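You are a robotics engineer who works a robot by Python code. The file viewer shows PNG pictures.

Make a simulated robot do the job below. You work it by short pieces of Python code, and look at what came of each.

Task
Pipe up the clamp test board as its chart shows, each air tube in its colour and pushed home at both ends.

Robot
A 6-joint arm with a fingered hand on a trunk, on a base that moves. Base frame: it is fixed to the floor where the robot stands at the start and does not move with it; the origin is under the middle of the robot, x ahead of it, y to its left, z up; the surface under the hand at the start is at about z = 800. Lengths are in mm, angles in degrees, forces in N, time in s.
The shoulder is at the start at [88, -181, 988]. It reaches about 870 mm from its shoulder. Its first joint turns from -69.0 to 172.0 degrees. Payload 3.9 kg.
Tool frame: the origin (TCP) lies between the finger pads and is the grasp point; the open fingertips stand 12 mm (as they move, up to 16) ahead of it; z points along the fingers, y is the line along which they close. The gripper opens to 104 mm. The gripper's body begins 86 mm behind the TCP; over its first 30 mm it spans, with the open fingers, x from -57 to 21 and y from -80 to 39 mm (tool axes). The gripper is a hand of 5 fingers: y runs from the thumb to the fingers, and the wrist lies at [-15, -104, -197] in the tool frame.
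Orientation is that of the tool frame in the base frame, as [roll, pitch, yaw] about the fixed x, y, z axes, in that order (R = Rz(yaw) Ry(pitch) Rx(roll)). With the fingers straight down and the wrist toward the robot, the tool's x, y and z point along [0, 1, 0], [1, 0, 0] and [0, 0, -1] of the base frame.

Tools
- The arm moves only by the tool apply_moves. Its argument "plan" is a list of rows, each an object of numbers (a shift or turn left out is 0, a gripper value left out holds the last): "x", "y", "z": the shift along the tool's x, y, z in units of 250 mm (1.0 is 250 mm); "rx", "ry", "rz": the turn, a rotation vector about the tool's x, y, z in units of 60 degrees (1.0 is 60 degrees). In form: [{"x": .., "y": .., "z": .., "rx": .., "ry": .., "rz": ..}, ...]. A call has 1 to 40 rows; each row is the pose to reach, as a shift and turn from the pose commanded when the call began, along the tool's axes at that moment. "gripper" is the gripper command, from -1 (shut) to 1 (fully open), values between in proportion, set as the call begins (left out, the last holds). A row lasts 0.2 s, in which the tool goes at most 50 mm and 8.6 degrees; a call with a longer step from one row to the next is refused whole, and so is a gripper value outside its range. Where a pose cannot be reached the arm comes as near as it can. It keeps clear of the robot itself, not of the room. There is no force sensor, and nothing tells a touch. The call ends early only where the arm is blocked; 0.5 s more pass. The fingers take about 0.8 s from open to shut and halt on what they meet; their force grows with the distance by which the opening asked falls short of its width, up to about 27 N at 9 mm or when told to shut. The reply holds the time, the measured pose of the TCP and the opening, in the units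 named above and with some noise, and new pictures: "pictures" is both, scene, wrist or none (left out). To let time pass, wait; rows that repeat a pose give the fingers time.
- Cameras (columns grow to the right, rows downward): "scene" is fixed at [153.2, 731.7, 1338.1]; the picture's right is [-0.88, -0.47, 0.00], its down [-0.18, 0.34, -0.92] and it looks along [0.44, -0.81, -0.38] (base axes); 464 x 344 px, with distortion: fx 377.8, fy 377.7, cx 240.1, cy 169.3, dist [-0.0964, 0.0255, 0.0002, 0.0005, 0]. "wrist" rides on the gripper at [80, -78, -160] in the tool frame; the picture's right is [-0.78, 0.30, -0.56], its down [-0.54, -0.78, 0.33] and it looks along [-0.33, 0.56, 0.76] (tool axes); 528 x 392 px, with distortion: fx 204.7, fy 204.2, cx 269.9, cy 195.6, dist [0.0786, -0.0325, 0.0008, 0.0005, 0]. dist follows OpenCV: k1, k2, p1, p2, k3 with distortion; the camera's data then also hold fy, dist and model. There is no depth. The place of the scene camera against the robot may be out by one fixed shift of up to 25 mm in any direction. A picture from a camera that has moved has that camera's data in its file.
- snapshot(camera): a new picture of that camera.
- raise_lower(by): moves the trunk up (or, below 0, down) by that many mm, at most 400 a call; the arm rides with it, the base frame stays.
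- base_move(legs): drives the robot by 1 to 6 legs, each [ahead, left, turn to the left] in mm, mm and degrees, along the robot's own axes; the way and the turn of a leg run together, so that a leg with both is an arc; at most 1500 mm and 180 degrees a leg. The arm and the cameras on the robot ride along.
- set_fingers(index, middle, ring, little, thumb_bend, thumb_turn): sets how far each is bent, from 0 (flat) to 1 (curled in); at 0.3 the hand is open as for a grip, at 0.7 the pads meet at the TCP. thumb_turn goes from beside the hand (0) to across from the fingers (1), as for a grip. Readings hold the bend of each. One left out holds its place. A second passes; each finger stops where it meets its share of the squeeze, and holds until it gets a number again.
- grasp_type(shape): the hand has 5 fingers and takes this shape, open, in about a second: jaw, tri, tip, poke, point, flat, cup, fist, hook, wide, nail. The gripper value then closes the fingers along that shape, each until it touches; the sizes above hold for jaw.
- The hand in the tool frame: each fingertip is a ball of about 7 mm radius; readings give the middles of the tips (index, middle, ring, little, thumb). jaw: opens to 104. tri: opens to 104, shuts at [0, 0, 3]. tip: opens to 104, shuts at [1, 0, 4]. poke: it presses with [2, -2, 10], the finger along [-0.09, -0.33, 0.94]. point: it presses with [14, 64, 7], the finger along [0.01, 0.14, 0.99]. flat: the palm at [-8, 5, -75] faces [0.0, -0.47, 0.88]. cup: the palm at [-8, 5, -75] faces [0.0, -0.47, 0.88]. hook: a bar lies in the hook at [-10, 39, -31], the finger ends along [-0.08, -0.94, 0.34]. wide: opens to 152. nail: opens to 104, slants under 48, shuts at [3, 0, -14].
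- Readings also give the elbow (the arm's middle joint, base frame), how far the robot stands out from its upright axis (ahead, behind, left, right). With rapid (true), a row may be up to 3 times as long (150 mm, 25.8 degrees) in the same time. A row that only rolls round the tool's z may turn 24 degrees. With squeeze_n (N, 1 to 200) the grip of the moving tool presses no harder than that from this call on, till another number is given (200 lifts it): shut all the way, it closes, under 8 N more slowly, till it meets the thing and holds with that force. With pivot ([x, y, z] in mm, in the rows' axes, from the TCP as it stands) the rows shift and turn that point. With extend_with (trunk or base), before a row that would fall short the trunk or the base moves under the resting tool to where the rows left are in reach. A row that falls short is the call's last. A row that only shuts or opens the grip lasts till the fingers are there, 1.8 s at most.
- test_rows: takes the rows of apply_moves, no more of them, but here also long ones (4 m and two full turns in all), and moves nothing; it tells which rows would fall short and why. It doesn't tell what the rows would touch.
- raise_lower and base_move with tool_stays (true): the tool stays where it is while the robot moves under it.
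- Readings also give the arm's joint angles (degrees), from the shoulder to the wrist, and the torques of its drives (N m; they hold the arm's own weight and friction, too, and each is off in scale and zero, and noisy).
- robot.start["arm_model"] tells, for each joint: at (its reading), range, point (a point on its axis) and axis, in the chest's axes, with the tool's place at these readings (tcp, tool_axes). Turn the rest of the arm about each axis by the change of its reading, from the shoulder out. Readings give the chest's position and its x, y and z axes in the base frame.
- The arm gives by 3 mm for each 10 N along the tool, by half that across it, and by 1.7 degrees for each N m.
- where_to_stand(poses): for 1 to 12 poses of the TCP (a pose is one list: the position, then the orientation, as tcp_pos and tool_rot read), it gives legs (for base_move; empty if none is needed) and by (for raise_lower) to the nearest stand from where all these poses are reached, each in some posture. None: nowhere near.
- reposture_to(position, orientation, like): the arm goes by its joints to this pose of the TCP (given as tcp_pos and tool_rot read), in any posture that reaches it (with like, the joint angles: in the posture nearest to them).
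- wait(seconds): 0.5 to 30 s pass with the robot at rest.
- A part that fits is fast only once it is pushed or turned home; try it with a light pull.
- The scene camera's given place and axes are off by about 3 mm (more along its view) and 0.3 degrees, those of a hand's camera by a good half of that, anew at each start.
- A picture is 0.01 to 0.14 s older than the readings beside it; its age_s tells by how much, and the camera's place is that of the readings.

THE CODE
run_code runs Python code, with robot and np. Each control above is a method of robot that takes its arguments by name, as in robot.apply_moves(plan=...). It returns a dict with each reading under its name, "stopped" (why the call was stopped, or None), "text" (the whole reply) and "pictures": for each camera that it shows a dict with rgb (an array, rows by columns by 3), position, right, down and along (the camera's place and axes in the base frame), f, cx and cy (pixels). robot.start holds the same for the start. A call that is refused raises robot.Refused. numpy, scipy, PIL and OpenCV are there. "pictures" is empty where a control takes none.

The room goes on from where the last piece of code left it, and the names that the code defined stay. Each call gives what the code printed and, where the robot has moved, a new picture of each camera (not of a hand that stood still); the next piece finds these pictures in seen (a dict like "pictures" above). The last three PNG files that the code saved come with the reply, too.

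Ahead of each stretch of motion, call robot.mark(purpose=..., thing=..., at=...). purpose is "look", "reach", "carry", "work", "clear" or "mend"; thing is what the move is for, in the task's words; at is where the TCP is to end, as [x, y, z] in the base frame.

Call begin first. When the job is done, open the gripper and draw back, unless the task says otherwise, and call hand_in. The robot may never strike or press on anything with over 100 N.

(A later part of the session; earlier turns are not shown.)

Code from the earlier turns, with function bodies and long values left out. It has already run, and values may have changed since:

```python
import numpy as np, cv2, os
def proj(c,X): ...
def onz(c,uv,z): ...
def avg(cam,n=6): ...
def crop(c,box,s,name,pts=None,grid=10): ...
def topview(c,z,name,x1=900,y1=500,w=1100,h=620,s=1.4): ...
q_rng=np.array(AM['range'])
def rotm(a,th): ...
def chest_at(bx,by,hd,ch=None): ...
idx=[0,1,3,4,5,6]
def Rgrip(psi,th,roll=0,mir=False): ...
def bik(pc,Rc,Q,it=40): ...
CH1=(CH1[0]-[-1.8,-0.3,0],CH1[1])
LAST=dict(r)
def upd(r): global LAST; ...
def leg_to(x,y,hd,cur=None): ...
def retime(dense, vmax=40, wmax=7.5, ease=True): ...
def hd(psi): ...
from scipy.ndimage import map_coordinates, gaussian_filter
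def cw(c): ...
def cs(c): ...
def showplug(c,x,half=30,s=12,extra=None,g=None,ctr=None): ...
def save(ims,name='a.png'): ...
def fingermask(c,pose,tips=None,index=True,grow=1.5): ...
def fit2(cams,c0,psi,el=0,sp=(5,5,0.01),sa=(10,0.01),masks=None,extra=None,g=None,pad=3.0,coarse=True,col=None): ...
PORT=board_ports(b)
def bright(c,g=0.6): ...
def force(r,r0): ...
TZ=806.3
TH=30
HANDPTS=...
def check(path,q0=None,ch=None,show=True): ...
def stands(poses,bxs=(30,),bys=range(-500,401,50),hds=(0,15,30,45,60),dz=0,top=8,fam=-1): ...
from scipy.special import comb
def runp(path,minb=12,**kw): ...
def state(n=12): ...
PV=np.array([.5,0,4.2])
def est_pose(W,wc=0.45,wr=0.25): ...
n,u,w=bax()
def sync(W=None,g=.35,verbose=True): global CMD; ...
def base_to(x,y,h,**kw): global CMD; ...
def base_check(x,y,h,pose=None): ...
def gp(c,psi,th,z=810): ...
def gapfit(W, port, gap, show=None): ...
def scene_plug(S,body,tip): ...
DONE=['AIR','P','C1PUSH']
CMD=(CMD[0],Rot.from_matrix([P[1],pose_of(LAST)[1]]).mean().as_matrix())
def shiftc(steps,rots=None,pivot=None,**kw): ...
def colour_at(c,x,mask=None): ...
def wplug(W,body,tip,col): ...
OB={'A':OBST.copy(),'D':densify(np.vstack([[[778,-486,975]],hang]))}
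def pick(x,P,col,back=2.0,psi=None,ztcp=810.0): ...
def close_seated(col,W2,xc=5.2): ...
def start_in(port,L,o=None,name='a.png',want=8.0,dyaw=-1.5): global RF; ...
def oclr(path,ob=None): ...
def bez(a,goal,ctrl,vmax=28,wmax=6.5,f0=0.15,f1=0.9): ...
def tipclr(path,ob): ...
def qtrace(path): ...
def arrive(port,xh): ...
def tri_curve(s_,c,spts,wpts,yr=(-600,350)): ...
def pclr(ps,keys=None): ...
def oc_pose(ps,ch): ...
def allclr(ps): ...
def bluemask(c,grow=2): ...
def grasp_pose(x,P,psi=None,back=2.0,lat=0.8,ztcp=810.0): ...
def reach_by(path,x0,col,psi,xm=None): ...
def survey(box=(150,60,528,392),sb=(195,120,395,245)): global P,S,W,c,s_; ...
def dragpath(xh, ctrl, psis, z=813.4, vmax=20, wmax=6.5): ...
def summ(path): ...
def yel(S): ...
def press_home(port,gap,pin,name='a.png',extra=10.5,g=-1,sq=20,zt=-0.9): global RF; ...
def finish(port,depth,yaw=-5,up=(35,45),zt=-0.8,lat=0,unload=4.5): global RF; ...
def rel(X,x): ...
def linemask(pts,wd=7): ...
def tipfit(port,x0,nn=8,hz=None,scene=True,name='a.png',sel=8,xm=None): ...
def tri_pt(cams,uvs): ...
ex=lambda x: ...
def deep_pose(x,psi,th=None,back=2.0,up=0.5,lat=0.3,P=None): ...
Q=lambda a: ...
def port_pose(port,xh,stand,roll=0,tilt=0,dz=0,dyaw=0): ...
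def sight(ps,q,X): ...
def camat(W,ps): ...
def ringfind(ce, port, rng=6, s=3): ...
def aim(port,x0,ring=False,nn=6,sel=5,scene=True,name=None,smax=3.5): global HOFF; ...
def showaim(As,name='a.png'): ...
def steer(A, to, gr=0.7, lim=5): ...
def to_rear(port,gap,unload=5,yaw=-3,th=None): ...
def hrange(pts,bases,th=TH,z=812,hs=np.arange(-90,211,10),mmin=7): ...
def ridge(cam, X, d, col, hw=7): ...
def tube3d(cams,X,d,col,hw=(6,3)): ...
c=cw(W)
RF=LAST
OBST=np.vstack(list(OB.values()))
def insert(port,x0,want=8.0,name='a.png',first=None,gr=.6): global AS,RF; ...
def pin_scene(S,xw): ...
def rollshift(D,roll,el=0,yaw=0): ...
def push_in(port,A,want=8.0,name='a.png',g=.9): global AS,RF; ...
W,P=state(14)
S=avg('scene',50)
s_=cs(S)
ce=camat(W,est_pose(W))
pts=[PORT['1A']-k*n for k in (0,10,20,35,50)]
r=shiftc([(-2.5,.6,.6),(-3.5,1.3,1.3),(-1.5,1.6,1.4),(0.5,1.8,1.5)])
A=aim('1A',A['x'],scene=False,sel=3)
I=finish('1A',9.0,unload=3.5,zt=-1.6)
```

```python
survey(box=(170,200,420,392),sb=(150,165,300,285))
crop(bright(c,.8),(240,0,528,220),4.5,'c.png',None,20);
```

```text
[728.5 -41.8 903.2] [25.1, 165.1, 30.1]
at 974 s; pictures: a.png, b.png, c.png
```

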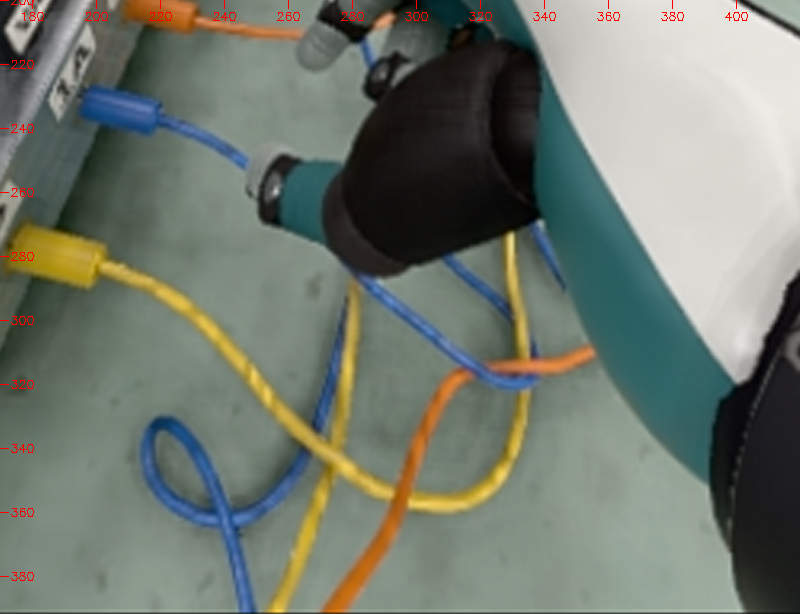

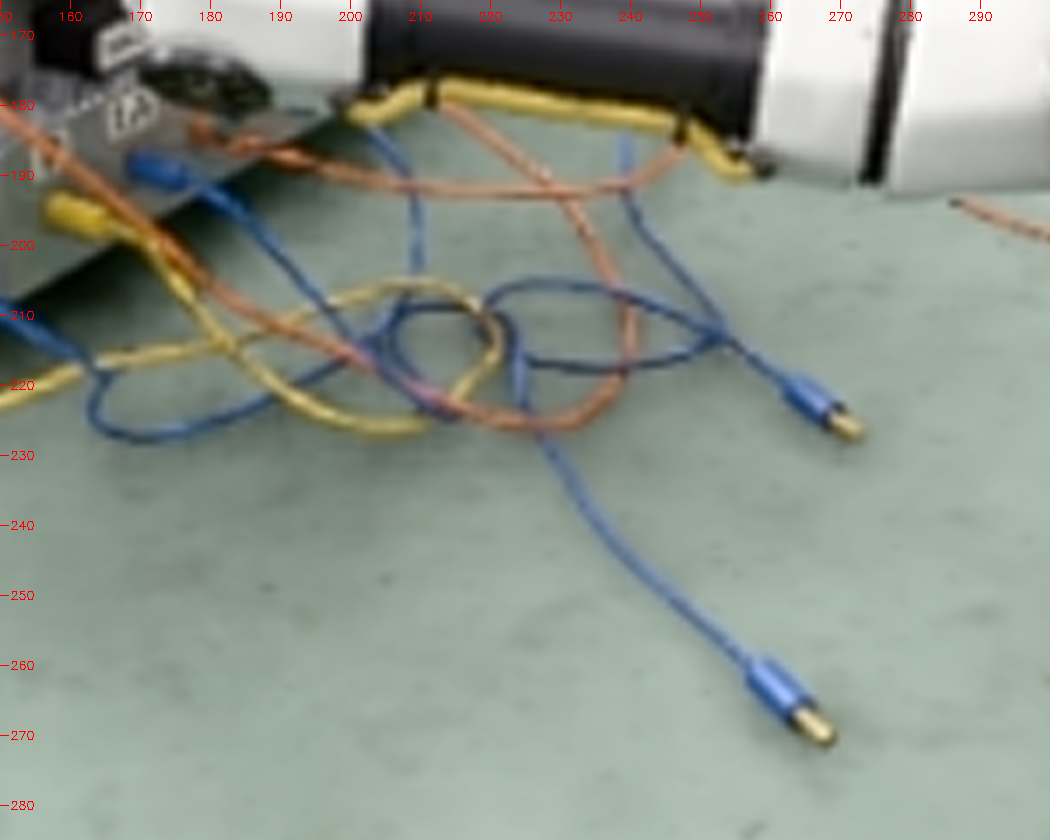

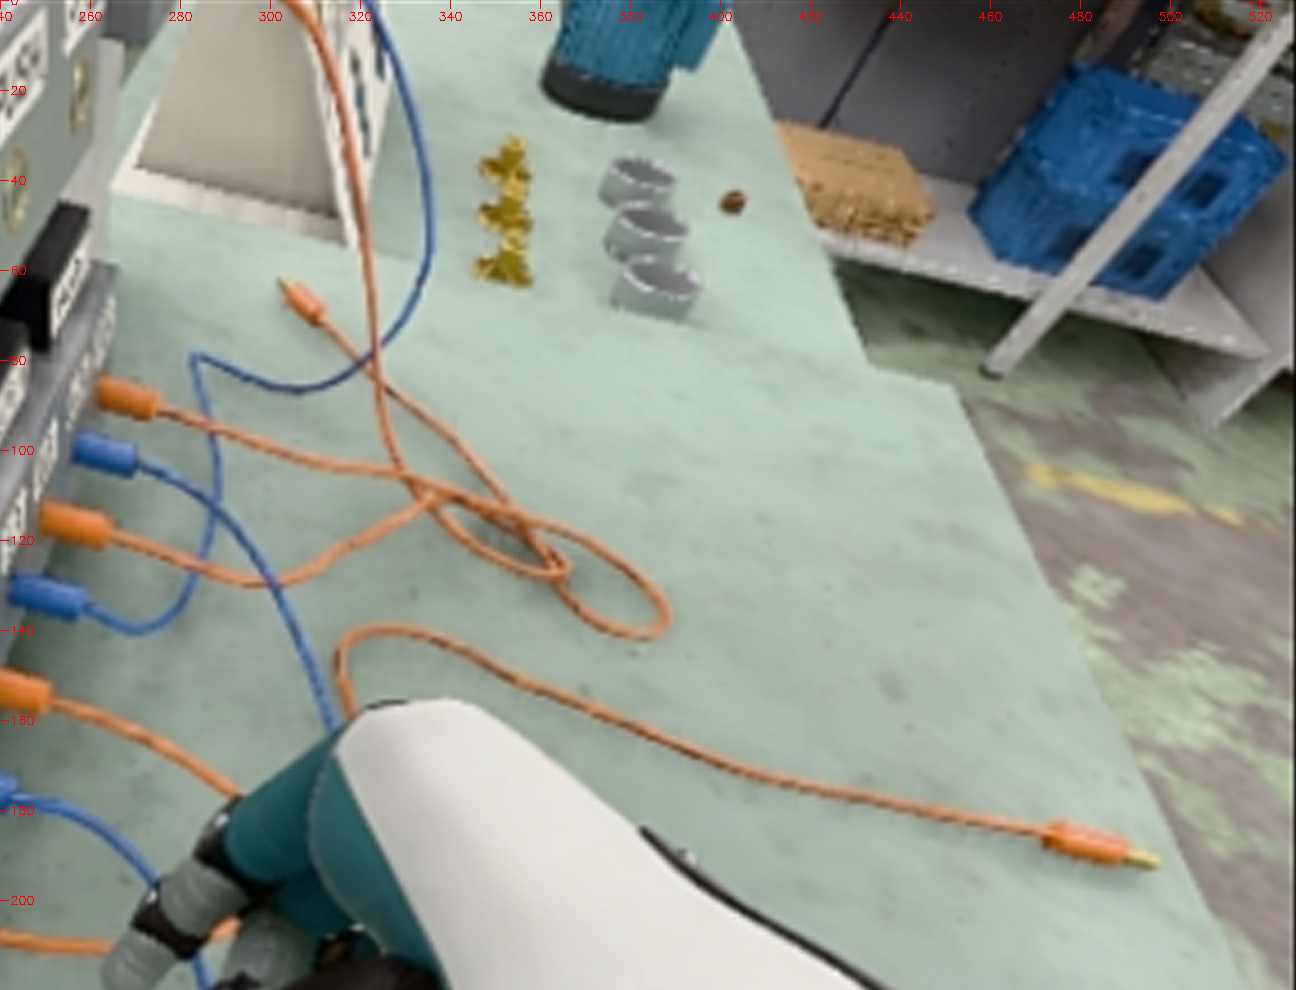

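```python
W,P=state(10)
xG1=wplug(W,(307,67),(302,63),'o');xH2=wplug(W,(481,188),(497,192),'o')
xC1=scene_plug(s_,(265,222),(272,227));xB2=scene_plug(s_,(261,263),(268,270))
arc=[((700,-575),130),((660,-600),100),((580,-600),70),((500,-545),35),((445,-460),0),((415,-375),-35)]
for th in (-28,-14,0,14):
    print('th',th);poses=[gp(p,h,th,813) for p,h in arc]+[gp((415,-375),145,TH),gp(xH2,150,TH,822)]
    stands(poses,bxs=(-60,-20,20),bys=range(-400,101,50),hds=(-20,-10,0,10,20,30),top=4)
```

```text
plug [ 700.6 -579.7  -50.3] sd [0.5 0.7 1.7] e 5.0 colour o 
plug [ 348.2 -265.   175.3] sd [0.3 0.2 0.8] e 6.5 colour o 
plug [508.1 -82.1 151.2] sd [0.7 0.7 1.6] e 4.4
plug [440.7  90.  148.2] sd [0.4 0.4 1. ] e 5.4
th -28
(-20, -400, 10) [26. 23. 18. 10.  0. -5. 19. -3.] q7 [-42.   4.  34.  65. 103. 145. -29. -35.]
(20, -350, 0) [ 21.  18.  13.   5.  -0. -11.  14.  -9.] q7 [-52.  -6.  26.  58.  94. 135. -36. -45.]
(-60, -350, 20) [ 22.  30.  34.  18.  -2. -11.  32.  19.] q7 [-45.   4.  35.  63.  98. 140. -22. -23.]
(-20, -350, 10) [ 32.  28.  23.  15.  -1. -11.  23.   5.] q7 [-48.  -0.  30.  61.  96. 138. -28. -33.]
th -14
(-20, -400, 10) [ 9. 27. 21. 10.  2. -6. 19. -3.] q7 [-49.  -3.  32.  65. 103. 148. -29. -35.]
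(20, -300, 0) [ 0. 27. 22. 11.  1. -8. 16. -1.] q7 [-62. -16.  20.  54.  89. 130. -35. -43.]
(20, -350, 0) [13. 22. 16.  5. -4. -8. 14. -9.] q7 [-55. -12.  23.  58.  94. 136. -36. -45.]
(-20, -350, 10) [  1.  32.  27.  16.   4. -10.  23.   5.] q7 [-55.  -7.  29.  62.  97. 140. -28. -33.]
th 0
(20, -350, 10) [ 6. 39. 33. 15.  0. -6. 22.  1.] q7 [-53.  -7.  32.  64.  99. 140. -27. -36.]
(-20, -400, 20) [ 3. 44. 38. 20.  7. -8. 30.  7.] q7 [-48.   2.  42.  73. 107. 151. -20. -26.]
(20, -400, 20) [31. 46. 38. 18.  3. -9. 29.  2.] q7 [-37.   7.  43.  72. 105. 148. -18. -29.]
(20, -400, 10) [ 15.  33.  25.   8.  -5. -10.  17.  -7.] q7 [-46.  -4.  32.  66. 104. 148. -28. -38.]
th 14
(20, -400, 30) [17. 30. 39. 31.  7. -7. 30. 13.] q7 [-35.  21.  76.  92. 117. 156.  -8. -18.]
(20, -400, 20) [ 0. 40. 44. 19. -2. -7. 29.  2.] q7 [-47.   6.  52.  80. 113. 155. -18. -29.]
(20, -350, 30) [ 8. 23. 27. 30. 13. -7. 29. 23.] q7 [-44.  16.  86.  99. 116. 151.  -8. -14.]
(-60, -400, -20) [-99. -99.  -2. -10. -20. -99.  -5. -20.] q7 [ -39.  -16.   25.   72.  122. -176.  -50.  -49.]
at 974 s; pictures: none, as the robot has not moved
```

```python
bs=[(-60,-350,20),(-40,-300,10),(-20,-250,0),(-20,-250,10),(0,-200,0),(0,-200,-10),(20,-150,-10),(20,-150,0),(20,-100,-10),(-40,-200,10)]
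print('th -28');hrange([(700,-578),(600,-590),(500,-520),(430,-400),(420,-330)],bs,th=-28)
print('th 28');hrange([(430,-400),(420,-330),(348,-265)],bs,th=28)
```

```text
th -28
(-60, -350, 20) 110..140 | 60..190 | 10..210 | 30..40,130..210 | 160..210
(-40, -300, 10)  | 60..180 | 20..210 | 140..210 | 170..210
(-20, -250, 0)  | 60..170 | 20..210 | 140..210 | 170..210
(-20, -250, 10) 110..130 | 50..180 | 0..210 | 20..30,120..210 | 150..210
(0, -200, 0)  | 60..160 | 10..210 | 120..210 | 150..210
(0, -200, -10)  | 70..150 | 30..210 | 140..210 | 170..200
(20, -150, -10)  | 70..150 | 20..200 | 120..210 | 150..200
(20, -150, 0)  | 50..160 | 0..210 | 10..40,80..210 | 130..210
(20, -100, -10)  | 80..130 | 20..190 | 0..20,90..210 | 130..210
(-40, -200, 10)  | 60..160 | 10..210 | 20..210 | 20..20,130..210
th 28
(-60, -350, 20) 40..180 | 80..180 | 120..180
(-40, -300, 10) 50..170 | 80..170 | 120..170
(-20, -250, 0) 60..160 | 90..160 | 120..150
(-20, -250, 10) 30..170 | 70..170 | 100..160
(0, -200, 0) 40..160 | 70..160 | 100..150
(0, -200, -10) 60..160 | 90..150 | 130..140
(20, -150, -10) 40..150 | 70..150 | 90..140
(20, -150, 0) 10..150 | 50..150 | 80..150
(20, -100, -10) 10..150 | 50..150 | 70..140
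(-40, -200, 10) -40..170 | 40..170 | 80..160
at 974 s; pictures: none, as the robot has not moved
```

```python
c=cw(W);print(onz(c,[(265,42),(318,54),(300,57),(434,81),(452,86),(352,62),(385,68)],800).round(0))
def score(poses,cand,fam=-1):
    qs=np.array([[0,45,0,70,0,-80,q7] for q7 in (140,60,-30)],float);pc=[];Rc=[]
    for b in cand:
        ch=chest_at(*b,CH1)
        for p,R in poses: pc.append(ch[1].T@(np.array(p)-ch[0]));Rc.append(ch[1].T@R)
    pc=np.array(pc);Rc=np.array(Rc);N=len(pc)
    Q,e,pts,sv=bik(np.repeat(pc,3,0),np.repeat(Rc,3,0),np.tile(qs,(N,1)),60);mg=np.minimum(Q-q_rng[:,0],q_rng[:,1]-Q)[:,idx].min(1)
    return np.where((e<1)&(Q[:,5]*fam>0)&(Q[:,1]<90),np.minimum(mg,(sv-20)/1.5),-99).reshape(N,3).max(1).reshape(len(cand),len(poses))
cand=[(bx,by,h) for bx in (-60,-20,20) for by in range(-450,-99,50) for h in (0,10,20,30,40)]
ends=[((480,-480),-5),((480,-480),-20),((450,-430),-5),((450,-430),-20),((430,-390),-20),((500,-520),-15)]
import time;t0=time.time()
for th in (-28,-10,10,28):
    poses=[gp((700,-578),h,th,813) for h in (130,118)]+[gp((600,-590),70,th,813)]+[gp(p,h,th,813) for p,h in ends]+[gp(p,h+175,TH) for p,h in ends]
    s=score(poses,cand);st=np.minimum(s[:,:2].max(1),s[:,2]);ne=len(ends);tot=np.minimum(st[:,None],np.minimum(s[:,3:3+ne],s[:,3+ne:]))
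    for k in np.argsort(-tot.ravel())[:4]:
        i,j=divmod(k,ne);print(th,cand[i],ends[j],s[i,:3].round(0),s[i,3+j].round(0),s[i,3+ne+j].round(0))
print(time.time()-t0)
```

```text
[[ 839. -686.  800.]
 [ 677. -686.  800.]
 [ 728. -643.  800.]
 [ 329. -668.  800.]
 [ 278. -660.  800.]
 [ 572. -681.  800.]
 [ 472. -687.  800.]]
-28 (20, -250, 0) ((480, -480), -5) [24. 27. 23.] 5.0 5.0
-28 (20, -350, 0) ((480, -480), -5) [22. 19. 12.] 4.0 8.0
-28 (20, -200, 0) ((480, -480), -20) [ 7. 15. 28.] 4.0 11.0
-28 (-20, -300, 10) ((480, -480), -5) [25. 25. 27.] 4.0 8.0
-10 (-20, -450, 10) ((500, -520), -15) [-6.  8. 16.] 7.0 19.0
-10 (20, -350, 0) ((500, -520), -15) [-2. 14. 16.] 6.0 13.0
-10 (-20, -400, 10) ((480, -480), -5) [-12.   9.  22.] 6.0 13.0
-10 (-20, -400, 10) ((500, -520), -15) [-12.   9.  22.] 5.0 17.0
10 (20, -350, 20) ((480, -480), -5) [-0. 20. 49.] 12.0 15.0
10 (20, -300, 20) ((480, -480), -5) [-99.   8.  48.] 11.0 15.0
10 (20, -300, 20) ((450, -430), -5) [-99.   8.  48.] 10.0 17.0
10 (20, -450, 20) ((500, -520), -15) [19. 31. 33.] 7.0 21.0
28 (20, -450, 40) ((480, -480), -5) [ 7. 18. 22.] 13.0 34.0
28 (20, -450, 30) ((500, -520), -15) [-99.  15.  42.] 11.0 34.0
28 (20, -400, 30) ((480, -480), -5) [-99.   7.  32.] 10.0 27.0
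28 (20, -400, 30) ((480, -480), -20) [-99.   7.  32.] 11.0 38.0
12.107320785522461
at 974 s; pictures: none, as the robot has not moved
```

```python
def arcpts(end,N=7):
    Kp=np.array([(700,-578),(660,-625),(520,-560),end],float);t=np.linspace(0,1,N)[:,None]
    return sum(comb(3,i)*t**i*(1-t)**(3-i)*Kp[i] for i in range(4))
cand=[(bx,by,h) for bx in (-40,-10,20) for by in range(-350,-149,50) for h in (0,7,14,21)]
res=[]
for end,h1 in [((430,-390),-20),((410,-350),-25),((410,-400),-10),((450,-400),-20),((430,-390),-5)]:
  for th1 in (10,28,40):
    pts=arcpts(end);f=np.linspace(0,1,7)
    poses=[gp(p,124+(h1-124)*min(1,k*1.15),-28+(th1+28)*min(1,max(0,(k-.15)/.65)),813) for p,k in zip(pts,f)]+[gp(end,h1+178,TH),gp(xH2,152,TH,822)]
    s=score(poses,cand);i=s.min(1).argmax();res.append((s[i].min(),cand[i],end,h1,th1,s[i].round(0)))
for r_ in sorted(res,key=lambda t:-t[0])[:10]:print(r_[1:])
```

```text
((20, -150, 21), (410, -400), -10, 28, array([22., 35., 40., 38., 34., 27., 23., 27., 24.]))
((20, -150, 21), (450, -400), -20, 40, array([22., 36., 39., 38., 40., 25., 22., 27., 24.]))
((20, -150, 21), (410, -400), -10, 40, array([22., 35., 38., 35., 35., 27., 21., 27., 24.]))
((20, -150, 21), (430, -390), -5, 28, array([22., 34., 40., 38., 34., 31., 24., 21., 24.]))
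((20, -150, 21), (430, -390), -5, 40, array([22., 34., 37., 34., 34., 29., 22., 21., 24.]))
((20, -150, 21), (430, -390), -20, 40, array([22., 36., 39., 38., 39., 25., 19., 27., 24.]))
((20, -150, 14), (450, -400), -20, 28, array([23., 37., 44., 46., 37., 25., 18., 22., 28.]))
((20, -150, 21), (430, -390), -20, 28, array([22., 36., 41., 40., 35., 20., 17., 27., 24.]))
((-10, -150, 21), (410, -350), -25, 28, array([14., 31., 37., 44., 32., 17., 14., 31., 29.]))
((-10, -150, 21), (410, -350), -25, 40, array([14., 31., 37., 43., 41., 25., 13., 31., 29.]))
at 974 s; pictures: none, as the robot has not moved
```

```python
cand=[(bx,by,h) for bx in (0,20) for by in range(-200,1,50) for h in (14,21,28)]
res=[]
for end,h1 in [((420,-380),-20),((410,-350),-25),((410,-400),-10)]:
  for th0,th1 in ((-28,-10),(-28,5),(-20,15),(-28,28),(-10,10)):
    pts=arcpts(end);f=np.linspace(0,1,7)
    poses=[gp(p,128+(h1-128)*min(1,k*1.15),th0+(th1-th0)*min(1,max(0,(k-.15)/.65)),813) for p,k in zip(pts,f)]+[gp(end,h1+178,TH),gp(xH2,152,TH,822)]
    s=score(poses,cand);i=s.min(1).argmax();print(cand[i],end,h1,th0,th1,s[i].round(0))
```

```text
(0, -200, 14) (420, -380) -20 -28 -10 [24. 36. 40. 36. 17. -1. -8. 22. 24.]
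(20, -200, 14) (420, -380) -20 -28 5 [30. 40. 46. 36. 20.  6.  3. 25. 25.]
(0, -200, 14) (420, -380) -20 -20 15 [10. 35. 47. 42. 28. 14. 10. 22. 24.]
(20, -150, 21) (420, -380) -20 -28 28 [20. 34. 41. 39. 35. 20. 17. 27. 24.]
(20, -200, 21) (420, -380) -20 -10 10 [12. 31. 43. 41. 22.  4.  1. 33. 23.]
(0, -200, 14) (410, -350) -25 -28 -10 [ 24.  36.  39.  35.  15.  -4. -11.  27.  24.]
(20, -200, 14) (410, -350) -25 -28 5 [30. 40. 46. 35. 18.  3.  0. 29. 25.]
(20, -150, 14) (410, -350) -25 -20 15 [ 6. 32. 45. 43. 26. 11.  8. 32. 28.]
(0, -150, 21) (410, -350) -25 -28 28 [16. 32. 39. 43. 32. 17. 14. 30. 27.]
(20, -200, 21) (410, -350) -25 -10 10 [12. 32. 44. 39. 19.  2. -1. 35. 23.]
(0, -200, 14) (410, -400) -10 -28 -10 [24. 37. 42. 39. 20.  3. -4. 14. 24.]
(20, -200, 14) (410, -400) -10 -28 5 [30. 40. 47. 39. 24. 11.  8. 16. 25.]
(20, -200, 21) (410, -400) -10 -20 15 [25. 37. 46. 43. 28. 14. 13. 30. 23.]
(20, -150, 21) (410, -400) -10 -28 28 [20. 33. 39. 37. 34. 27. 23. 27. 24.]
(20, -200, 21) (410, -400) -10 -10 10 [12. 31. 42. 43. 26. 10.  7. 30. 23.]
at 974 s; pictures: none, as the robot has not moved
```

```python
THING='orange tube from 4B, free plug'
mid=(np.array([590,-60,930.]),Rgrip(42,15))
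path=bez(CMD,mid,[(680,-45,925)],26,7.5,0.1,1);summ(path)
o=base_check(20,-150,21,mid);print(o.round(0))
b0=LAST['robot x, y, heading']
for t in np.linspace(0,1,9):
    b=np.array(b0)*(1-t)+np.array([20,-150,21])*t;Q=rotm(w,np.radians(b[2]-b0[2]));pp=Q@(mid[0]-[b0[0],b0[1],0])+[b[0],b[1],0];C=pp+HANDPTS[:,:3]@(Q@mid[1]).T
    print(round((np.linalg.norm(C[:,None]-OBST[None],axis=2)-HANDPTS[:,3:4]).min()),end=' ')
print(leg_to(20,-150,21))
```

```text
rows 9 ikerr 0.0 margin 18 sv 33 dq 11 board 76 table 112 q end [-15.  52.   0. 120.  10. -88. 106.]
obst 51.0 pin 64
[[ 590.  -60.  930.  171.  134.]
 [ 583. -127.  930.  176.  134.]
 [ 576. -195.  930.  181.  134.]
 [ 568. -262.  930.  187.  134.]
 [ 560. -329.  930.  193.  134.]
 [ 551. -395.  930.  200.  134.]
 [ 542. -462.  930.  206.  134.]]
93 110 107 117 101 85 87 98 103 [-140.65123780713793, -282.3832188314768, -9.100000000000001]
at 974 s; pictures: none, as the robot has not moved
```

```python
robot.mark(purpose='reach',thing=THING,at=gp(xG1,128,-28,810)[0].round(0).tolist())
r=runp(path,minb=8);r=base_to(20,-150,21)
W,P=state(10);sync(W);c=cw(W);crop(bright(c,.8),(100,60,400,330),4.5,'a.png',None,20)
S=avg('scene',25);s_=cs(S);crop(bright(s_,.85),(200,100,360,220),8,'b.png',None,10);
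```

```text
rows 9 ikerr 0.0 margin 18 sv 33 dq 11 board 76 table 112 q end [-15.  52.   0. 120.  10. -88. 106.]
t 976.8 tcp [589.2, -60.9, 929.5] rot [-179.9, -15.3, 41.7] open 26.6 stopped None
  q [-15.6, 52.5, 0.0, 121.2, 10.3, -88.3, 107.0] base [25.1, 165.1, 30.1] trunk [-384.0, 73.0]
  bend [0.6, 0.93, 0.95, 0.96, 0.6, 1.0] tips [[0.0, 20.1, 4.2], [-8.7, -3.2, -46.7], [-25.2, -7.1, -56.1], [-36.1, -7.8, -61.9], [0.4, -20.7, 3.4]]
base [17.1, -152.1, 20.8] t 980.3 measured - commanded [ 0.5  2.9 -1.7] rot err 0.41
measured - commanded [ 0.8  2.8 -2. ]
at 980 s; pictures: scene, wrist, a.png, b.png
```

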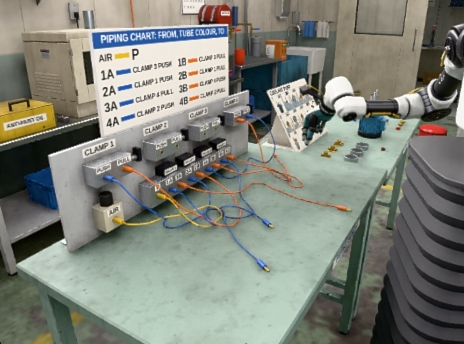

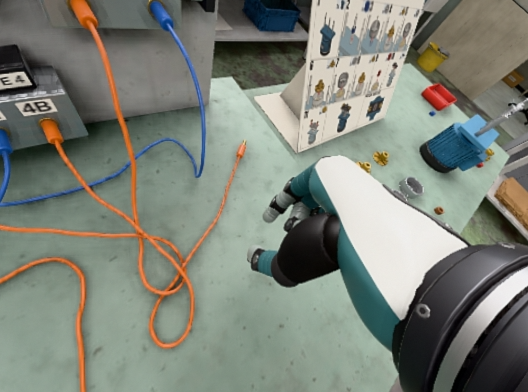

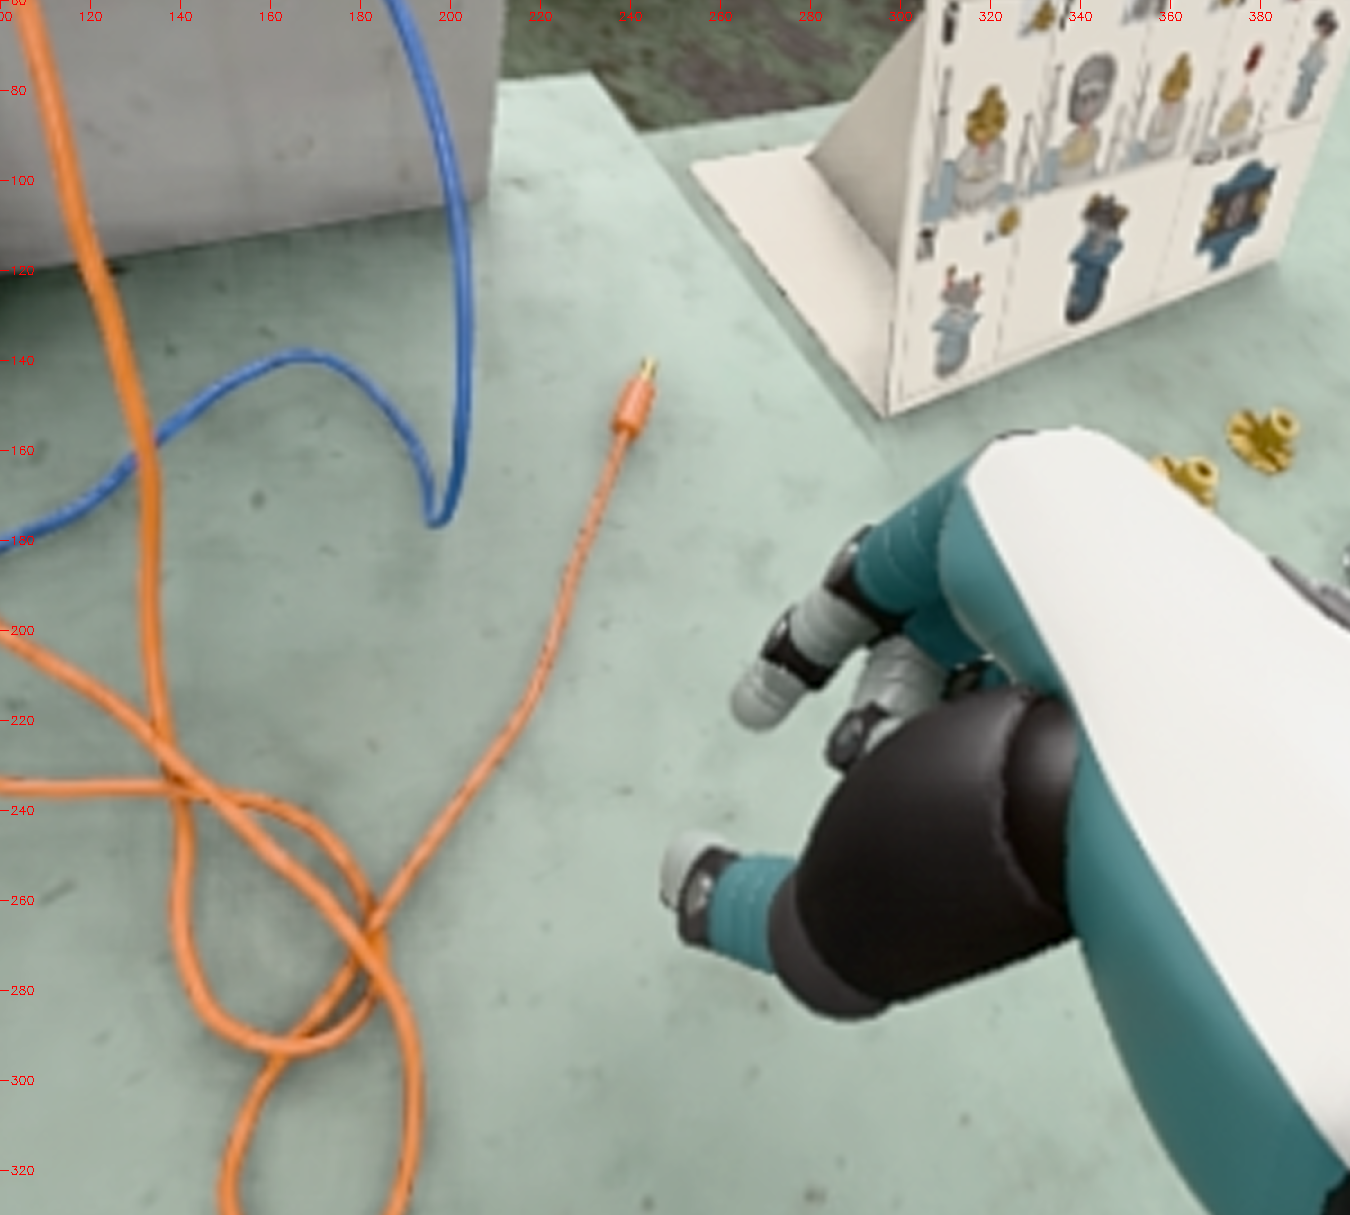

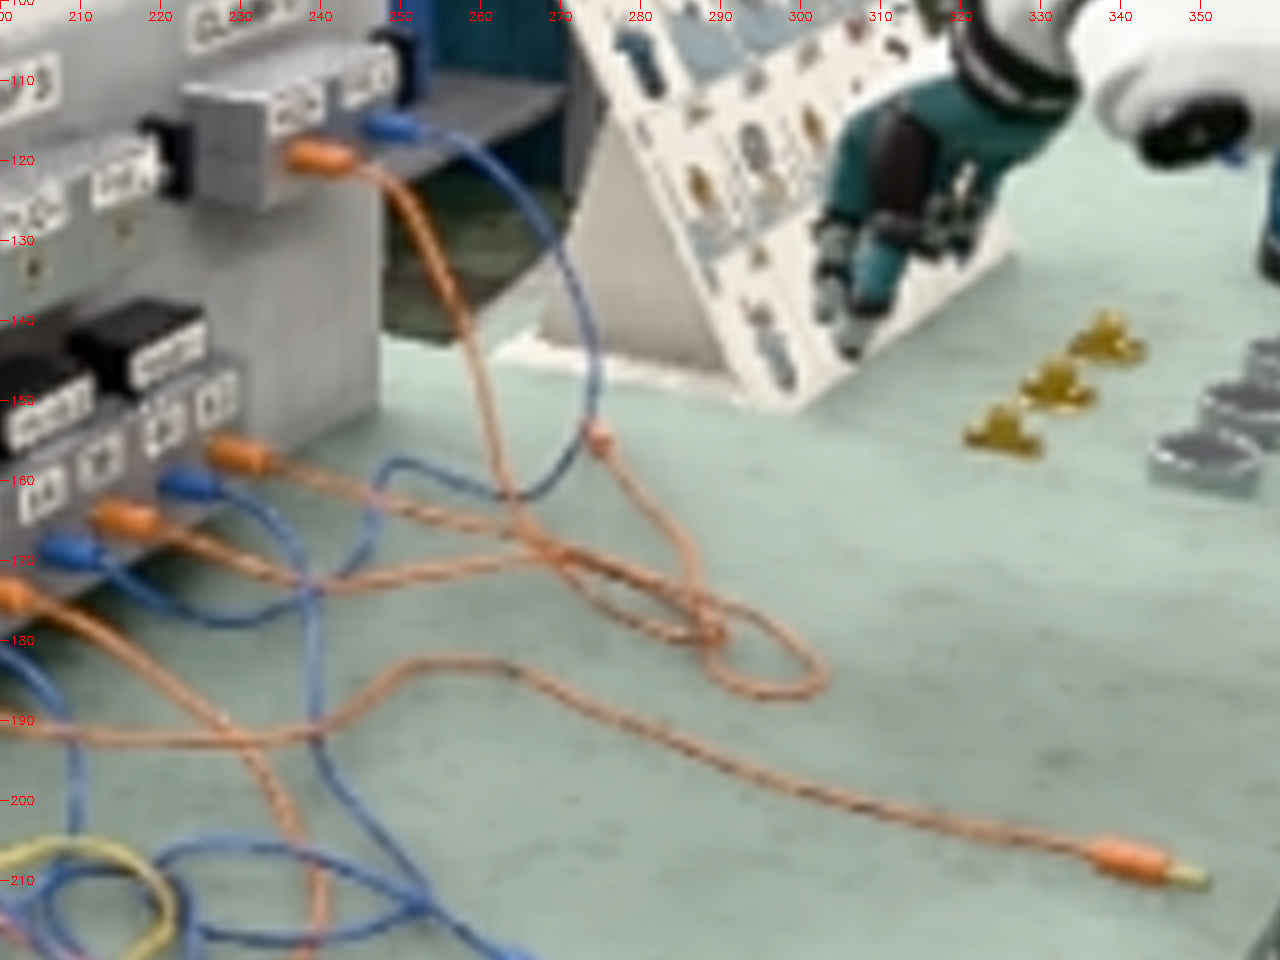

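```python
W,P=state(30);c=cw(W);crop(bright(c,.9),(115,205,215,355),10,'a.png',None,10)
xG1=wplug(W,(240,151),(244,140),'o')
print(onz(c,[(183,262),(163,292),(170,345),(152,325),(192,310),(140,235)],803).round(0));topview(c,803,'b.png',x1=780,y1=-280,w=340,h=330,s=3.6);
```

```text
plug [ 697.9 -576.8  -50.3] sd [0.3 0.3 0.6] e 5.2 colour o 
[[ 577. -403.  803.]
 [ 559. -369.  803.]
 [ 507. -353.  803.]
 [ 535. -347.  803.]
 [ 522. -386.  803.]
 [ 636. -377.  803.]]
at 980 s; pictures: a.png, b.png
```

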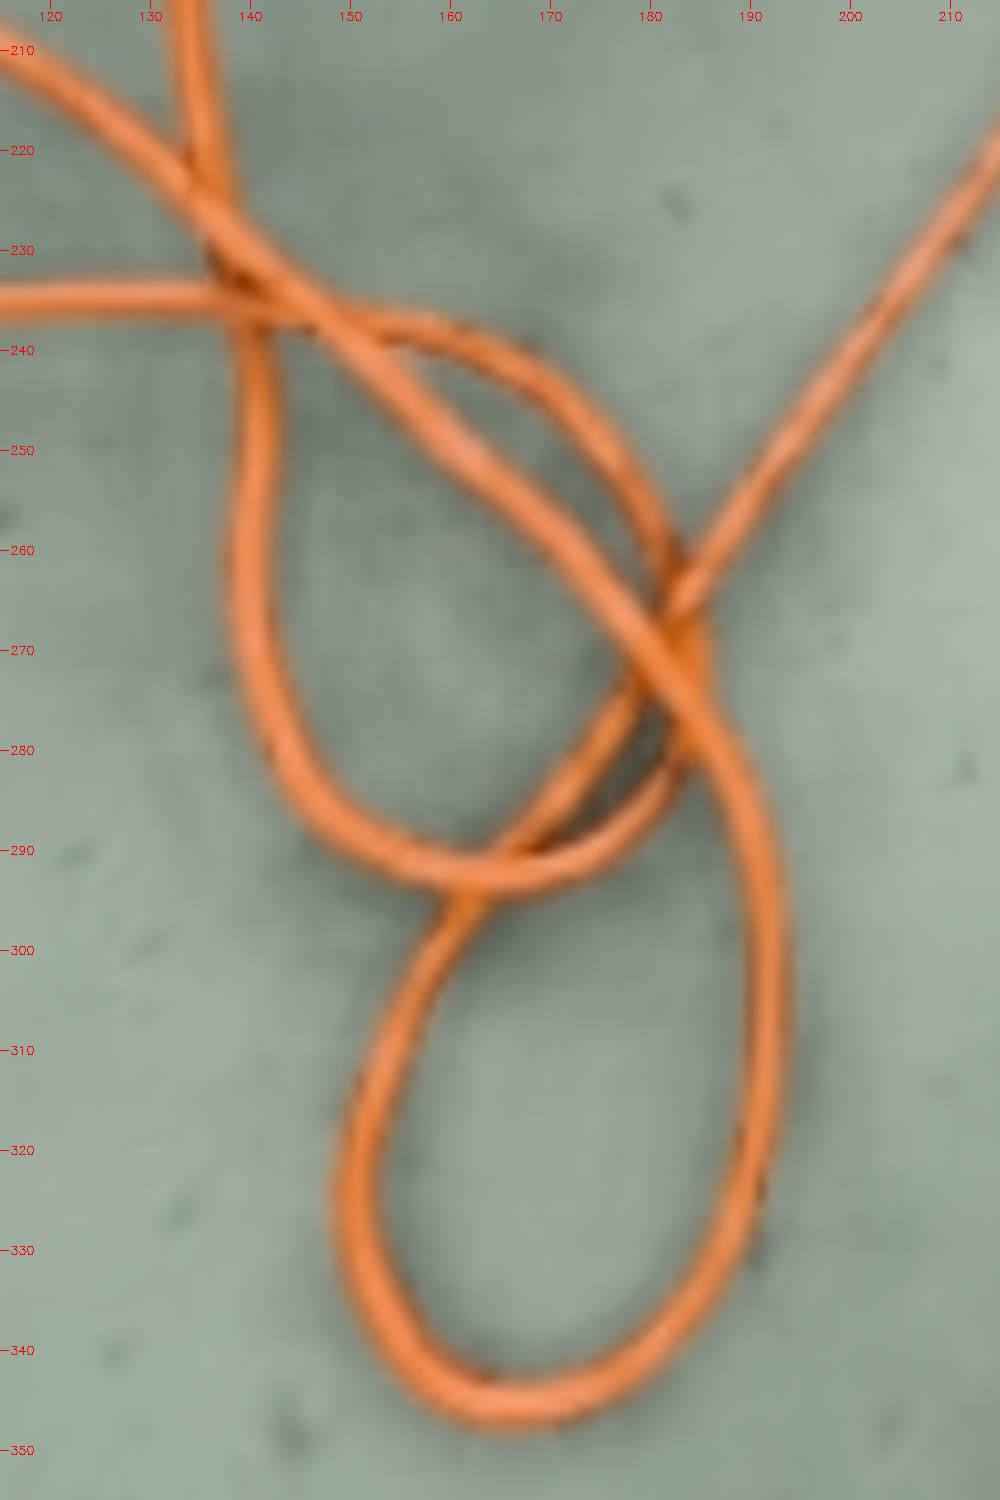

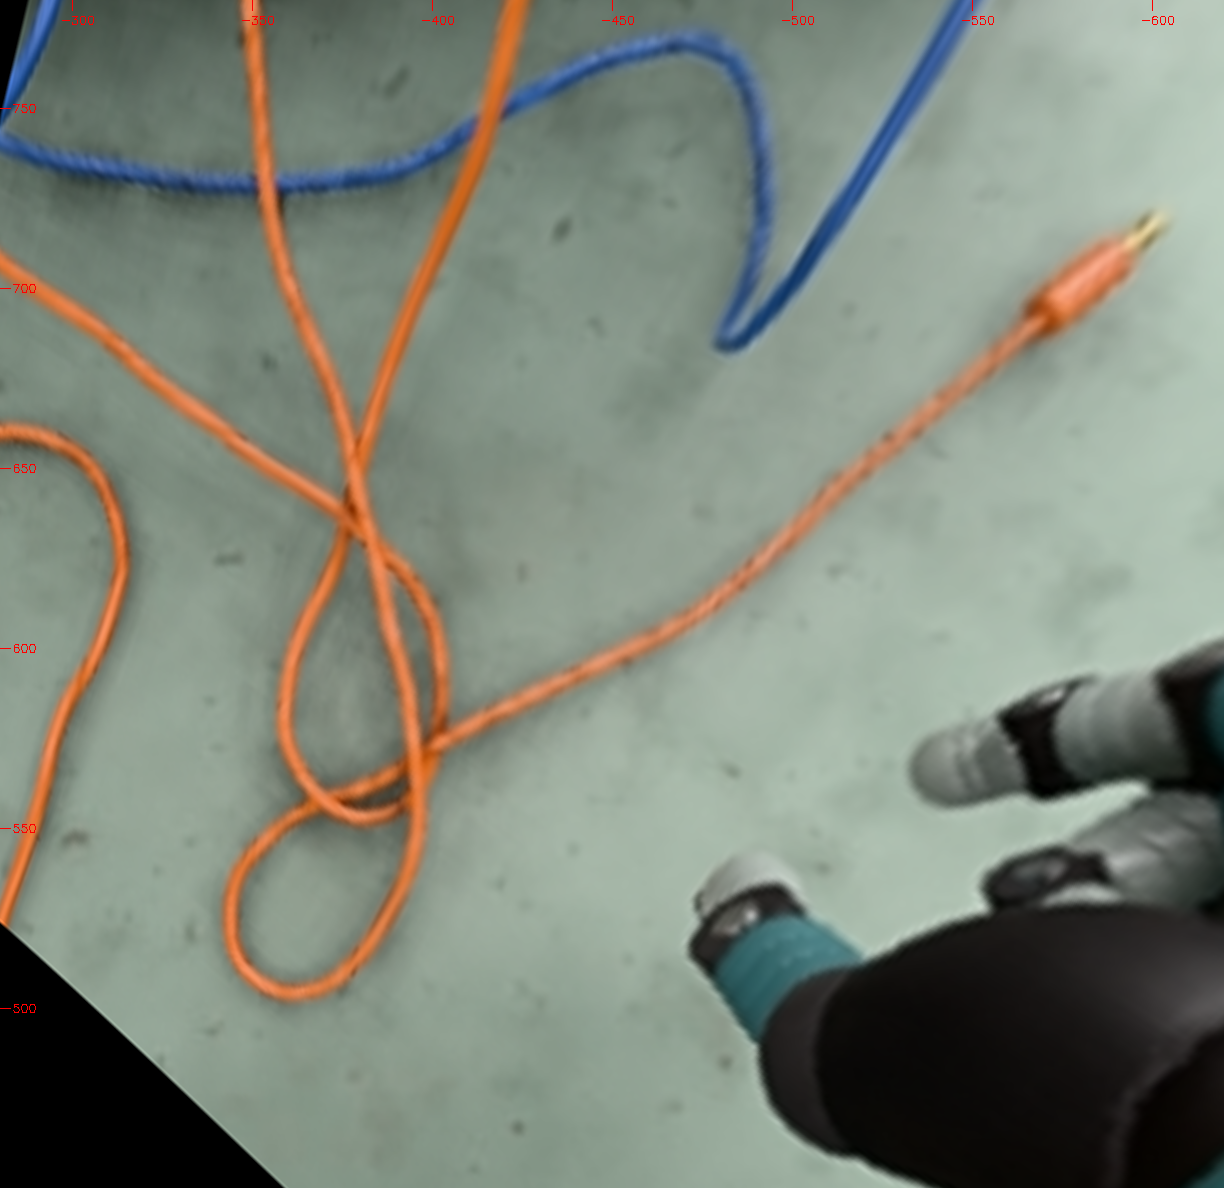

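```python
OB['sign']=np.array([[675+.46*z,y,800+z] for z in range(0,260,15) for y in range(-686,-900,-25)]+[[x_,-686,803] for x_ in range(675,840,15)],float);OBST=np.vstack(list(OB.values()))
goal=gp(xG1,xG1[3]+180,-28,836)
for c1,c2 in [((580,-530,925),(680,-580,890)),((570,-550,920),(670,-590,880))]:
    path=bez(CMD,goal,[c1,c2],26,7.5,0.0,.9);summ(path);print(oclr(path).round(0))
qtrace(path[::2]);print(allclr(gp(xG1,xG1[3]+180,-28,810)))
```

```text
rows 17 ikerr 0.0 margin 25 sv 21 dq 17 board 53 table 38 q end [ 16.  46.   0.  64.  51. -41. -50.]
obst 41.0 pin 64
[101.  93.  87.  81.  75.  69.  63.  57.  52.  49.  46.  46.  47.  43.  41.  45.  46.]
rows 17 ikerr 5.8 margin -51 sv 4 dq 40 board 53 table 38 q end [ -92.  133.    0.   39. -107.  -26.  223.]
obst 21.0 pin 77
[104.  99.  93.  86.  81.  78.  74.  69.  65.  61.  58.  56.  51.  37.  21.  23.  30.]
[ 543. -476.  928.] [36. 14. -1.] [-20.  59.   0. 120.  13. -82. 109.] [ 0. 24. 24.  6.]
[ 560. -504.  922.] [49.  9. -5.] [-34.  78.   0. 115.  16. -64. 114.] [ 2. 29.  4. 19.]
[ 576. -524.  916.] [62.  3. -8.] [-36.  80.   0. 109.  13. -54. 103.] [ 6. 30.  5. 11.]
[ 593. -539.  909.] [ 76.  -4. -10.] [-39.  84.   0. 103.   9. -42.  97.] [ 0. 27.  9. 12.]
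[ 610. -551.  901.] [ 89. -10. -10.] [-50.  94.   0.  94.  -3. -28. 107.] [ 0. 16. 24. 14.]
[ 628. -562.  891.] [103. -17.  -8.] [-59. 104.   0.  79. -36. -14. 139.] [ 0.  7. 14. 34.]
[ 650. -572.  879.] [116. -23.  -5.] [-68. 118.   0.  64. -94. -13. 200.] [  0. -28.  19.  61.]
[ 678. -578.  858.] [129. -28.  -0.] [ -82.  128.    0.   50. -108.  -23.  216.] [  0. -44.  35.  15.]
[ 697. -576.  837.] [130. -28.  -0.] [ -92.  133.    0.   39. -107.  -26.  223.] [  0. -51.  36.  11.]
([18.0, 44.0, 0.0, 58.0, 52.0, -39.0, -55.0], 'mg 56 sv 50 board 53 table -1', {})
at 980 s; pictures: none, as the robot has not moved
```

```python
def search(a,goal,boxes,N=60,vmax=26,wmax=7.5,pre=(),fr=((0,.35),(.7,1)),seed=0,need=25,top=5,q0=None):
    rs=np.random.RandomState(seed);res=[]
    for _ in range(N):
        cs_=[tuple(np.round(rs.uniform(lo,hi),-1)) for lo,hi in boxes];f0,f1=round(rs.uniform(*fr[0]),2),round(rs.uniform(*fr[1]),2)
        path=list(pre)+bez(a,goal,cs_,vmax,wmax,f0,f1);o,q=check(path,q0=q0,show=False)
        if o[:,0].max()<.5 and o[:,1].min()>6 and o[:,3].max()<28:
            cl=min(oclr(path)[len(pre):].min(),min(tipclr(path,OBST))-5);res.append((min(o[:,2].min(),40)+min(cl,need)-1.5*len(path)-.5*o[:,3].max(),o[:,2].min(),o[:,1].min(),o[:,3].max(),cl,o[:,4].min(),len(path),cs_,f0,f1,path))
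    res.sort(key=lambda t:-t[0])
    for r_ in res[:top]:print('sv %.0f mg %.0f dq %.0f clr %.0f board %.0f rows %d'%r_[1:7],[tuple(map(int,k)) for k in r_[7]],r_[8:10])
    return res[0][-1] if res else None
path=search(CMD,goal,[((580,-520,880),(660,-440,950)),((640,-600,860),(720,-540,920))],need=35)
```

```text
sv 40 mg 27 dq 15 clr 36 board 53 rows 19 [(600, -460, 910), (650, -600, 860)] (0.24, 0.84)
sv 35 mg 26 dq 17 clr 34 board 53 rows 16 [(620, -470, 950), (660, -590, 870)] (0.01, 0.98)
sv 37 mg 26 dq 15 clr 35 board 53 rows 19 [(600, -490, 890), (700, -600, 900)] (0.27, 0.93)
sv 36 mg 26 dq 16 clr 42 board 53 rows 18 [(600, -510, 880), (660, -580, 890)] (0.24, 0.91)
sv 39 mg 26 dq 16 clr 33 board 53 rows 19 [(610, -450, 930), (640, -590, 900)] (0.2, 0.77)
at 980 s; pictures: none, as the robot has not moved
```

```python
path=bez(CMD,goal,[(610,-465,930),(655,-595,870)],26,7.5,.08,.94);assert summ(path)
r=runp(path,minb=8)
W,P=state(10);c=cw(W);m=fingermask(c,P)
x,sd,e=fit2([c],[xG1[0],xG1[1],TZ],xG1[3],masks=[m]);print('plug',x,'e %.1f'%e,sd,colour_at(c,x));sync(W)
save([showplug(bright(c,.8),x,60,8)],'b.png')
```

```text
rows 17 ikerr 0.0 margin 26 sv 38 dq 17 board 53 table 38 q end [ 16.  46.   0.  64.  51. -41. -50.]
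obst 39.0 pin 40
rows 17 ikerr 0.0 margin 26 sv 38 dq 17 board 53 table 38 q end [ 16.  46.   0.  64.  51. -41. -50.]
t 984.8 tcp [697.6, -573.4, 835.0] rot [179.8, 28.0, 129.5] open 26.6 stopped None
  q [14.4, 46.5, 0.0, 65.3, 49.9, -40.9, -48.4] base [17.2, -152.1, 20.8] trunk [-384.0, 73.0]
  bend [0.6, 0.93, 0.95, 0.96, 0.6, 1.0] tips [[0.0, 20.1, 4.2], [-8.7, -3.2, -46.7], [-25.2, -7.1, -56.1], [-36.1, -7.8, -61.9], [0.4, -20.7, 3.4]]
plug [ 699.  -579.7  806.3  -50.4   -0. ] e 11.8 [0.1 0.1 0.  0.4 0. ] o
measured - commanded [ 1.   2.  -1.9]
at 985 s; pictures: scene, wrist, b.png
```

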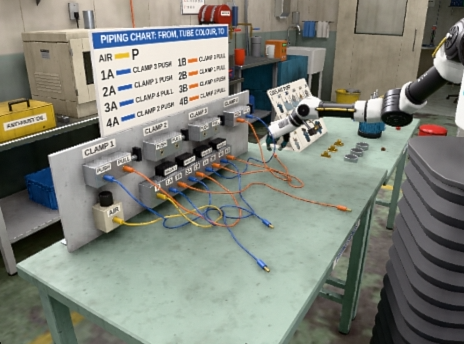

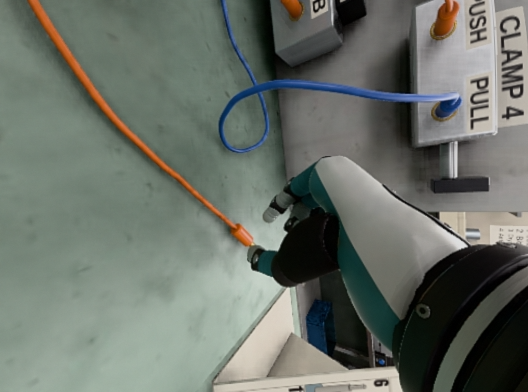

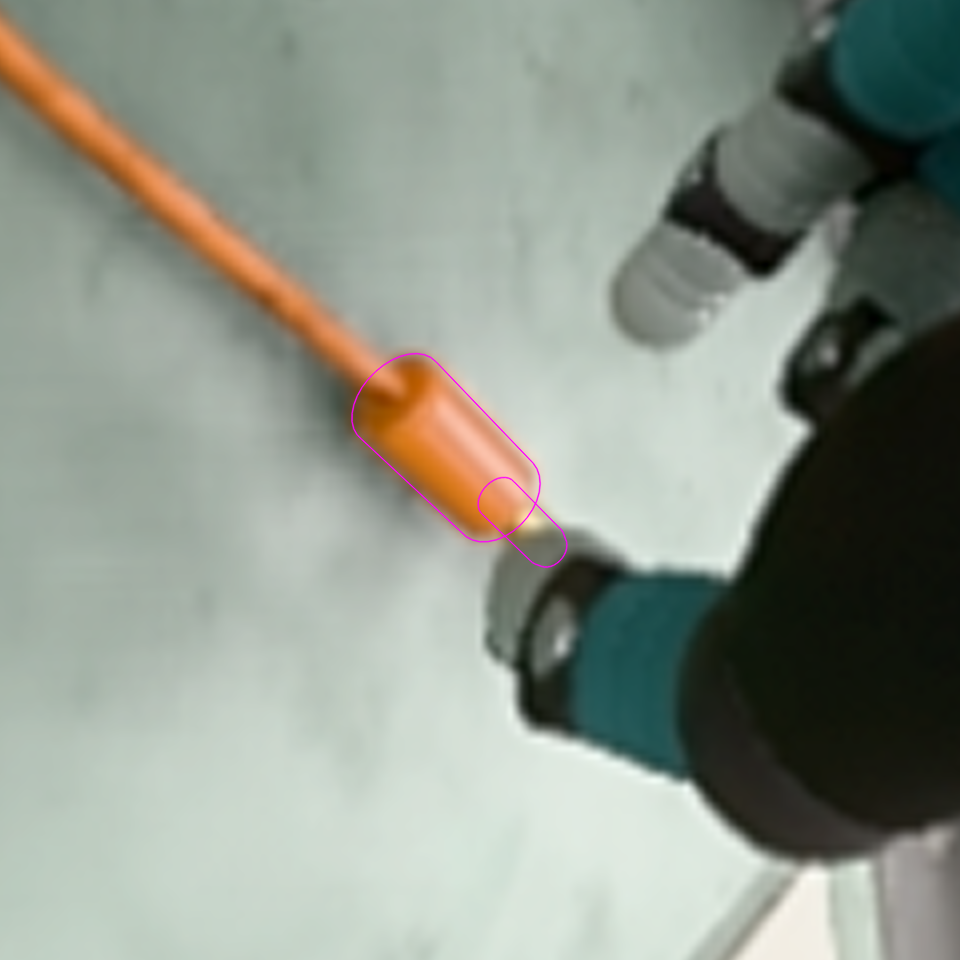

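```python
xg=np.array([698.8,-578.8]);pg,Rg=gp(xg-0.6*hd(129.6+90)[:2],129.6,-28,809.8)
path=[(np.r_[pg[:2],z],Rg) for z in (pg[2]+13,pg[2]+6.5,pg[2]+2,pg[2])]
r=runp(path,minb=8);r=upd(robot.apply_moves(plan=[dict(x=0)]*6,gripper=-1,squeeze_n=8));print(r['fingertips'],r['tcp_pos'],pg)
W,P=state(8);save([crop(bright(cw(W),.8),(225,195,305,275),9,None,None,0)],'b.png')
def swing(end,h1,c1,c2,th1=28,lift=2.6,vmax=20,wmax=6.5):
    p0,R0=CMD;X0=p0+R0@PV;Kp=np.array([X0[:2],c1,c2,end],float);t=np.linspace(0,1,120)[:,None]
    B=sum(comb(3,i)*t**i*(1-t)**(3-i)*Kp[i] for i in range(4));s=np.r_[0,np.cumsum(np.linalg.norm(np.diff(B,axis=0),axis=1))];s/=s[-1]
    hh=gaussian_filter(np.interp(s,[0,.92,1],[129.6,h1,h1]),4,mode='nearest');hh+=np.linspace(129.6-hh[0],h1-hh[-1],120);g=np.clip((s-.12)/.68,0,1);g=g*g*(3-2*g)
    dense=[gp(b,h,-28+(th1+28)*k,811+lift) for b,h,k in zip(B,hh,g)]
    return [dense[0]]+retime(dense,vmax,wmax)
path=swing((392,-392),-12,(640,-600),(480,-560));summ(path);qtrace(path[::3]);print(allclr(gp((392,-392),170,TH,810)))
```

```text
rows 4 ikerr 0.0 margin 54 sv 49 dq 6 board 52 table 12 q end [ 19.  43.   0.  56.  52. -39. -56.]
t 985.9 tcp [699.0, -574.2, 811.8] rot [179.8, 28.0, 129.5] open 26.6 stopped None
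  q [17.2, 44.0, 0.0, 59.2, 51.0, -38.8, -53.9] base [17.2, -152.1, 20.8] trunk [-384.0, 73.0]
  bend [0.6, 0.93, 0.95, 0.96, 0.6, 1.0] tips [[0.0, 20.1, 4.2], [-8.7, -3.2, -46.7], [-25.2, -7.1, -56.1], [-36.1, -7.8, -61.9], [-1.1, -21.3, 3.4]]
[[1.2, 10.9, 3.6], [-8.8, -3.1, -52.4], [-25.2, -7.5, -60.9], [-35.6, -8.1, -66.1], [0.0, -10.5, 3.1]] [700.8, -574.3, 813.0] [ 698.3 -577.2  810.7]
rows 28 ikerr 0.0 margin 20 sv 50 dq 17 board 52 table 16 q end [-20.  -3.   0. 111. -48. -90. 130.]
obst 51.0 pin 110
[ 698. -577.  815.] [130. -28.  -0.] [ 18.  44.   0.  58.  52. -39. -56.] [ 0. 56. 50.  2.]
[ 657. -582.  815.] [113. -28.   0.] [  5.  44.   0.  71.  25. -39. -15.] [ 0. 67. 63. 41.]
[ 611. -575.  815.] [ 95. -24.  -0.] [ -2.  43.   0.  81.  10. -49.  17.] [ 0. 63. 80. 32.]
[ 572. -563.  815.] [ 78. -14.  -0.] [ -9.  46.   0.  89.  11. -57.  41.] [ 0. 55. 76. 24.]
[ 538. -547.  815.] [62. -3. -0.] [-20.  51.   0.  98.  12. -58.  69.] [ 0. 46. 63. 28.]
[ 505. -527.  815.] [47.  9. -0.] [-31.  55.   0. 105.   7. -57. 101.] [ 0. 35. 51. 31.]
[ 474. -502.  814.] [31. 20. -0.] [-35.  47.   0. 111.  -6. -63. 122.] [ 0. 31. 56. 22.]
[ 442. -470.  814.] [13. 27. -0.] [-30.  27.   0. 114. -22. -75. 128.] [ 0. 30. 77. 20.]
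[ 411. -428.  814.] [-6. 28. -0.] [-22.   7.   0. 113. -38. -89. 130.] [ 0. 26. 92. 20.]
[ 390. -391.  814.] [-12.  28.   0.] [-20.  -3.   0. 111. -48. -91. 130.] [ 0. 20. 96. 11.]
([-9.0, 53.0, 0.0, 93.0, 98.0, -83.0, -53.0], 'mg 32 sv 61 board 244 table -1', {})
at 988 s; pictures: scene, wrist, b.png
```

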